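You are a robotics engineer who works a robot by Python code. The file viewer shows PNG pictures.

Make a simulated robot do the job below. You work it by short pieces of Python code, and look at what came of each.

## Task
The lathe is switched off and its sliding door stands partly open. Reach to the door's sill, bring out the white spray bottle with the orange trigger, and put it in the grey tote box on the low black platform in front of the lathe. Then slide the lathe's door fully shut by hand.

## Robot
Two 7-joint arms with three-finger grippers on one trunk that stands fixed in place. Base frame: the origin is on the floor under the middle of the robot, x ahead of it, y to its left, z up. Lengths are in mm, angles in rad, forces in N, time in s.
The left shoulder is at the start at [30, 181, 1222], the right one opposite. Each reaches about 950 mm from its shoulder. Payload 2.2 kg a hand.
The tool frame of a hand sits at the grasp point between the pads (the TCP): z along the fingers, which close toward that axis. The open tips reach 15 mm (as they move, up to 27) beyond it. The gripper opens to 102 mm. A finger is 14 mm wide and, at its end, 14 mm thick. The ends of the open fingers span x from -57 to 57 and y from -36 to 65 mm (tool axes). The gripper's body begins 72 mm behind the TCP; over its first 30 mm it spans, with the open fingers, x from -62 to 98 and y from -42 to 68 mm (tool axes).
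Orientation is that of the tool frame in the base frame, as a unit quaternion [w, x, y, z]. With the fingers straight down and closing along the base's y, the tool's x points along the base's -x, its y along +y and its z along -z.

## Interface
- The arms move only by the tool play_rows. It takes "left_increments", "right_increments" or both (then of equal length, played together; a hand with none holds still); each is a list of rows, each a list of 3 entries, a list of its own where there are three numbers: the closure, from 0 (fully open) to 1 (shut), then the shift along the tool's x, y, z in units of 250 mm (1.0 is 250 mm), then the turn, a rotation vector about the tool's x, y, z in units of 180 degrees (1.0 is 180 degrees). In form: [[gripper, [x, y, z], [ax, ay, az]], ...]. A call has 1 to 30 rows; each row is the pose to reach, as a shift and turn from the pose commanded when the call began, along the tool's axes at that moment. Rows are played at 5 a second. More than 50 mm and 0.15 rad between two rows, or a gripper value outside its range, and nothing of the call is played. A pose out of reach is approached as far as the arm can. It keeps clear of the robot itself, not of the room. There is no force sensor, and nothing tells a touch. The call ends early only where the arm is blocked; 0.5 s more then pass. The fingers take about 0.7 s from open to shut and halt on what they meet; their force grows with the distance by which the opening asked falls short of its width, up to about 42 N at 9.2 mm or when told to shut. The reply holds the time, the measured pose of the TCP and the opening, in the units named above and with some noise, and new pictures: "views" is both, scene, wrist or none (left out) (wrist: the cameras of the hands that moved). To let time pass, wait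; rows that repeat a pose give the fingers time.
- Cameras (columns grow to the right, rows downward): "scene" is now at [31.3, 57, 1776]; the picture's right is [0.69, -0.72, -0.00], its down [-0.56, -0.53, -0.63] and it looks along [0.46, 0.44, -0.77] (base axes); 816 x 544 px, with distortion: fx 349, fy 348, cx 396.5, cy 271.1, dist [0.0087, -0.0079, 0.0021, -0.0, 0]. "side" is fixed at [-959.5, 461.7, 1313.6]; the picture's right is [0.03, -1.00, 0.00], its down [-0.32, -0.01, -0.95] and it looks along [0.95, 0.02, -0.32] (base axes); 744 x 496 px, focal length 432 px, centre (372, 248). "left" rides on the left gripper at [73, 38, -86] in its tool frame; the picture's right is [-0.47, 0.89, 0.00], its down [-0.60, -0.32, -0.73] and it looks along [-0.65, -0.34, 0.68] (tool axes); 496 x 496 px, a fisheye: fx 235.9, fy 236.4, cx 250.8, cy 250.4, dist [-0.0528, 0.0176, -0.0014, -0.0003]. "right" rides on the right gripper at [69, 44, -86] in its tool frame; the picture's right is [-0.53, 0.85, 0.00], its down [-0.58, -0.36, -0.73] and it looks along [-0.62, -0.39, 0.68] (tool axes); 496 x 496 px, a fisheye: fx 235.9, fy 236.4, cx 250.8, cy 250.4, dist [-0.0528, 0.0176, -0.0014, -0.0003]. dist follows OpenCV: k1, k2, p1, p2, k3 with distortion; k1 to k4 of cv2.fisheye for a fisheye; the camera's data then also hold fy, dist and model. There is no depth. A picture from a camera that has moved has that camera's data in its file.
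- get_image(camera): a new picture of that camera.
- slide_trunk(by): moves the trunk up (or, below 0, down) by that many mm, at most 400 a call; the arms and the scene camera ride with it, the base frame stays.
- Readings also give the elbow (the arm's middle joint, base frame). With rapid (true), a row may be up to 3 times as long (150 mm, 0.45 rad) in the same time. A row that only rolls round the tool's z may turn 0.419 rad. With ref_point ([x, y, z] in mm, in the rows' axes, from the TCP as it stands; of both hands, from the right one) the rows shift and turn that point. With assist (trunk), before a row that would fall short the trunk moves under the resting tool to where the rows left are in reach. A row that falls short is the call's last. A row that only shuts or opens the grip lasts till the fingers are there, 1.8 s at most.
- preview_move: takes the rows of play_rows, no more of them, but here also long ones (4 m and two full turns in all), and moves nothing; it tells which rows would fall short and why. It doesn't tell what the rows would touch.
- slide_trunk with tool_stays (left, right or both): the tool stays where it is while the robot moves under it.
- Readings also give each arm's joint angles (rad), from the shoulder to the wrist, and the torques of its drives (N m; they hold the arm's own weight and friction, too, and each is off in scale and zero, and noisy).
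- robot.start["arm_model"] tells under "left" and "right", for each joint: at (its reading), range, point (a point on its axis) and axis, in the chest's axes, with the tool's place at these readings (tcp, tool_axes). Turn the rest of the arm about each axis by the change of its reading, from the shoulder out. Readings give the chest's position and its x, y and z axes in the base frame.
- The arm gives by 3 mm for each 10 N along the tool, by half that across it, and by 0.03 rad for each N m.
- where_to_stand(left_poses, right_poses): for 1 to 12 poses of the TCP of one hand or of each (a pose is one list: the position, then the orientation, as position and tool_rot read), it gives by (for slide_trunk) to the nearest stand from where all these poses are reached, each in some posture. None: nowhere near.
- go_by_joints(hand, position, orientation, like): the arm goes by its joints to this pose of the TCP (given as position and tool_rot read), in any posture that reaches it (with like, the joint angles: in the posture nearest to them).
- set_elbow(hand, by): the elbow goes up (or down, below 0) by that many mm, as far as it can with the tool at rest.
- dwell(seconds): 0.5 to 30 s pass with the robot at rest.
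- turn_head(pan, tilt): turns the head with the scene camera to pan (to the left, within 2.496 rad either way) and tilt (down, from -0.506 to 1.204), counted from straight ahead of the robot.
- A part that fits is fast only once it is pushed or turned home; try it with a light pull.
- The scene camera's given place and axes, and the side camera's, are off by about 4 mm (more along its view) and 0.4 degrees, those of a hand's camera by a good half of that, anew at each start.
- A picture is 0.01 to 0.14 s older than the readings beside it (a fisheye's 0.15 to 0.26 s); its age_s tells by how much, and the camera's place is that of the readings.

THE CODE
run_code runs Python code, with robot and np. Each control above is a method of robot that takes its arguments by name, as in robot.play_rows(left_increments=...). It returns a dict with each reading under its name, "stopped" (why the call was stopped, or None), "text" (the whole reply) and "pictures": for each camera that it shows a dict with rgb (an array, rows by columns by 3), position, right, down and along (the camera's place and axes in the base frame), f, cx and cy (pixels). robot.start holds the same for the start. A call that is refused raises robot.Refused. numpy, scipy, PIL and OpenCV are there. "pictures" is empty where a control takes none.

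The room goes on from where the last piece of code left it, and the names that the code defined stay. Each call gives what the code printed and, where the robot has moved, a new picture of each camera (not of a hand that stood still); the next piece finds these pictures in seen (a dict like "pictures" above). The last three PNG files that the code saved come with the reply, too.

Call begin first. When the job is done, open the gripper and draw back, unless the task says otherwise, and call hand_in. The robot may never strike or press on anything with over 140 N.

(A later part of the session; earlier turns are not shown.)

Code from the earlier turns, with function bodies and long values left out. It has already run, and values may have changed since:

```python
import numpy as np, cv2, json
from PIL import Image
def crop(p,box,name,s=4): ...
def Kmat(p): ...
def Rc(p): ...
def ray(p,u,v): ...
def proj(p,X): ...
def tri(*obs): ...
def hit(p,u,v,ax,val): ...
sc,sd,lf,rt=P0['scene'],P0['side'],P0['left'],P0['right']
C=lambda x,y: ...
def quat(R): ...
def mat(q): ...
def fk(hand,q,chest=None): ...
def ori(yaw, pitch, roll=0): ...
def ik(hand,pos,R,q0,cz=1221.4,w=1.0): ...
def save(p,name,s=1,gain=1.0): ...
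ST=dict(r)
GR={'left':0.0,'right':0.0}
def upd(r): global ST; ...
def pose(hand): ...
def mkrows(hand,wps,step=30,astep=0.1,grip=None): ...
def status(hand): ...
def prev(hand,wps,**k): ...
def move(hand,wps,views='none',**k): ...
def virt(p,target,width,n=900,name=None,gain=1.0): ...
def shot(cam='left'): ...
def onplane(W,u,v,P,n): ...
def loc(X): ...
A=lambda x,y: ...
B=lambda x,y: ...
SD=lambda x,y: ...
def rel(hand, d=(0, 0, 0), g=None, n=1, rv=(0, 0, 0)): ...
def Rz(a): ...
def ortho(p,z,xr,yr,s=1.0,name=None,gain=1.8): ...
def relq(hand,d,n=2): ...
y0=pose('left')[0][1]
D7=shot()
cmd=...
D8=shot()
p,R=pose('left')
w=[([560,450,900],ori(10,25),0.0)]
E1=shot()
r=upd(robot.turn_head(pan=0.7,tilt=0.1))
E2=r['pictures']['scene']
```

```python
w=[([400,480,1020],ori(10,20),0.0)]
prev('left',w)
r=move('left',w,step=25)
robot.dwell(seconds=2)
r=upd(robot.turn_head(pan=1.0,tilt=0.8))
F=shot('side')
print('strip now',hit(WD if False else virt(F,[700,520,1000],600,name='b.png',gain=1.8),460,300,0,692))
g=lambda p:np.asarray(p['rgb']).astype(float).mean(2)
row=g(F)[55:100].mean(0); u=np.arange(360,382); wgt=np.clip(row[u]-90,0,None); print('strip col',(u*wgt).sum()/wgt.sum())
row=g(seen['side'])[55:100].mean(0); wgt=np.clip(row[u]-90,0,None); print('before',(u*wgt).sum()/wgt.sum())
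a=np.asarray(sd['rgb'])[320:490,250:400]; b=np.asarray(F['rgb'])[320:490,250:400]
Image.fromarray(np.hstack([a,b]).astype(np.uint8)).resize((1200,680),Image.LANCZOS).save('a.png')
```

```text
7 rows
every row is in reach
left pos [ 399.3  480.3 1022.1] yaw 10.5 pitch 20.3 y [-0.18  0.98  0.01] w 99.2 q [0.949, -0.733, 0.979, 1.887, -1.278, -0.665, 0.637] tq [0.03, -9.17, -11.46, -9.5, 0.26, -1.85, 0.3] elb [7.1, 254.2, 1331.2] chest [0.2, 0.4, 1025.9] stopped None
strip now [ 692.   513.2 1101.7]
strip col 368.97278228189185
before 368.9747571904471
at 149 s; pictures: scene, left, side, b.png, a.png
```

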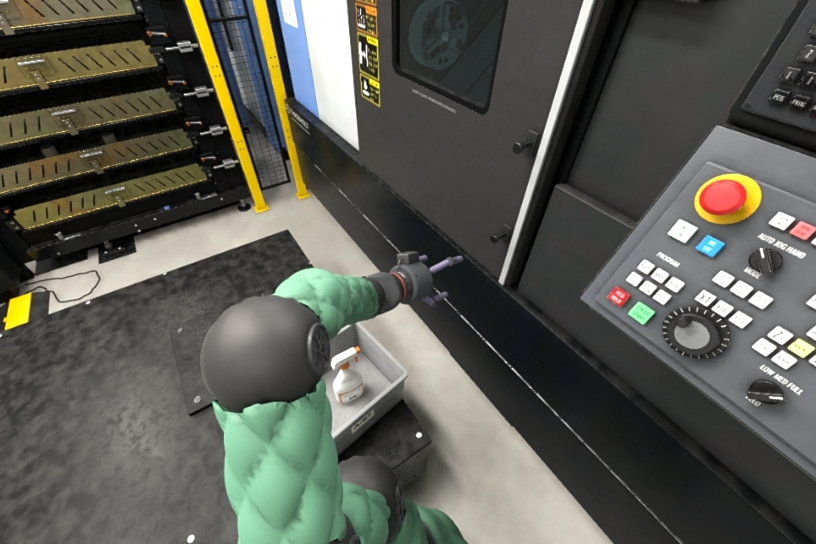

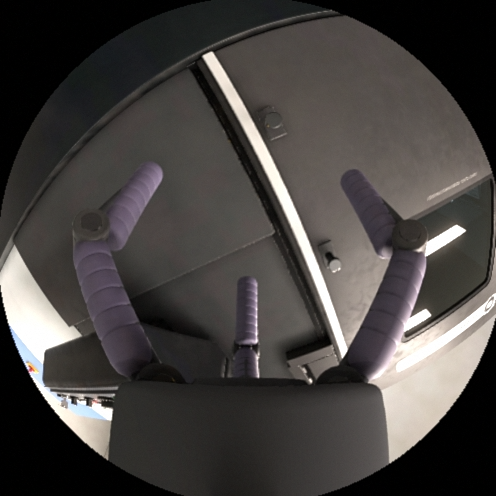

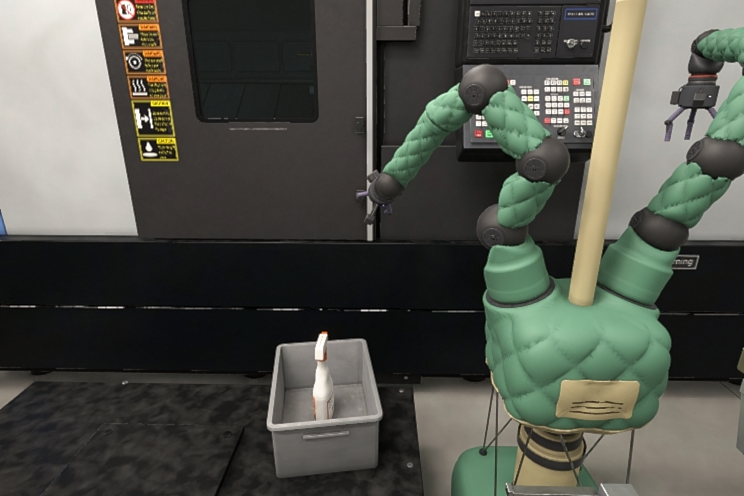

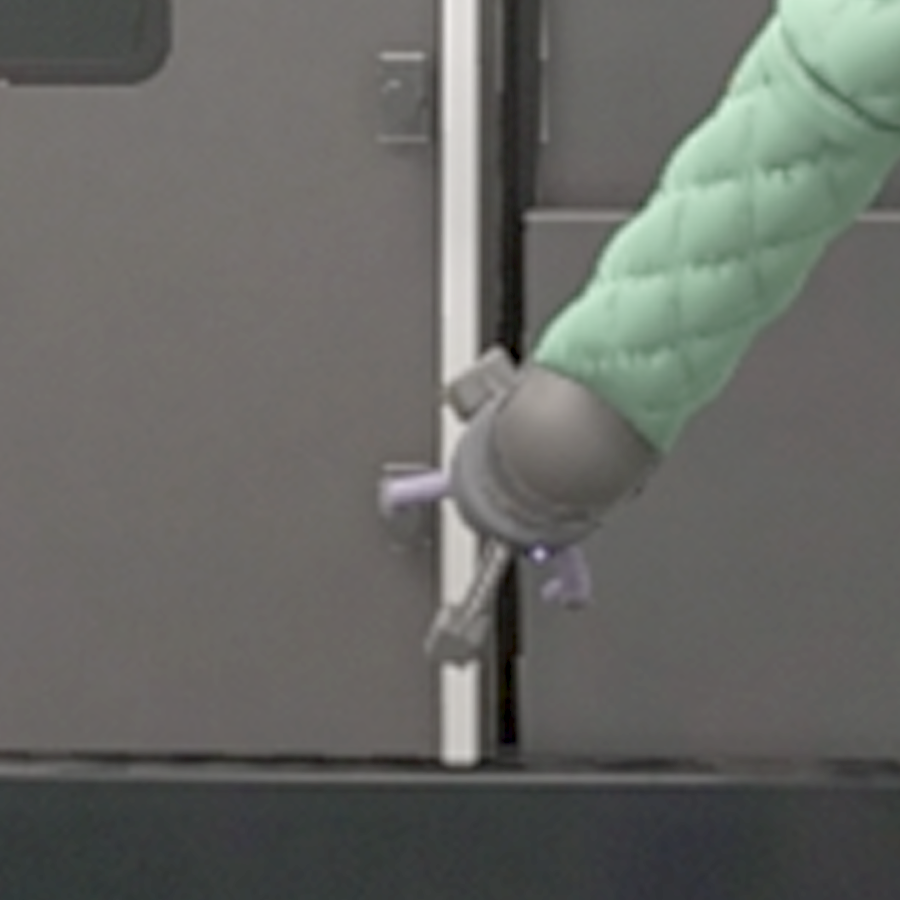

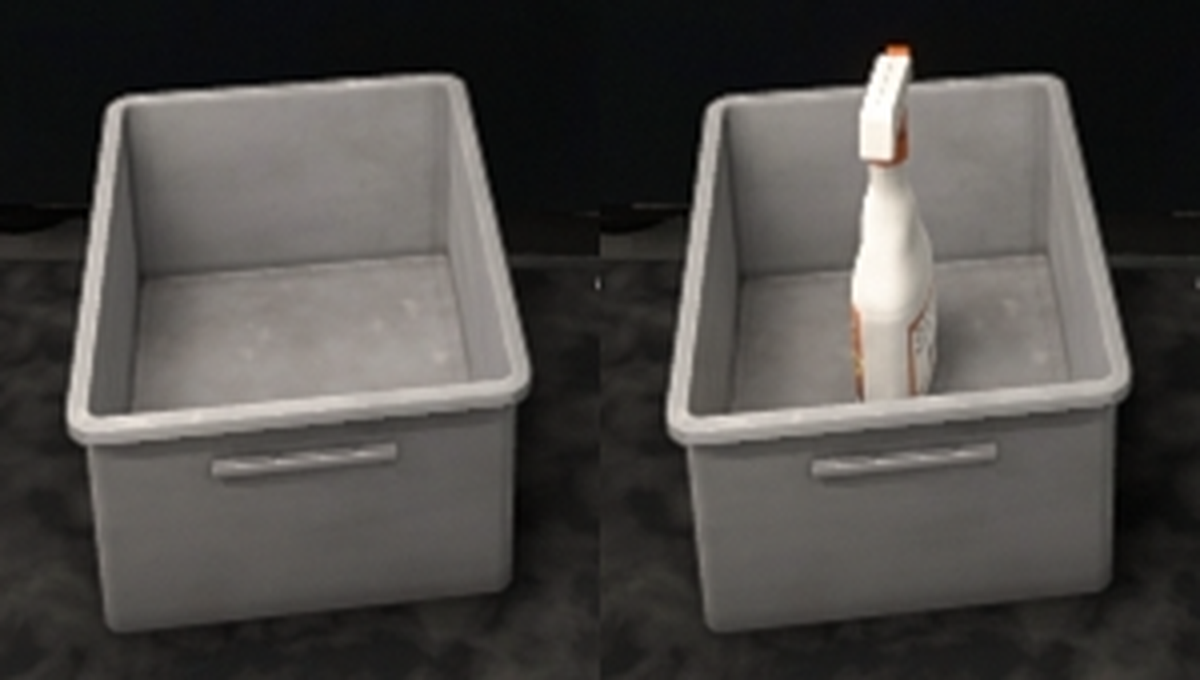

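Request:
hand_in()

```text
Handed in.
```

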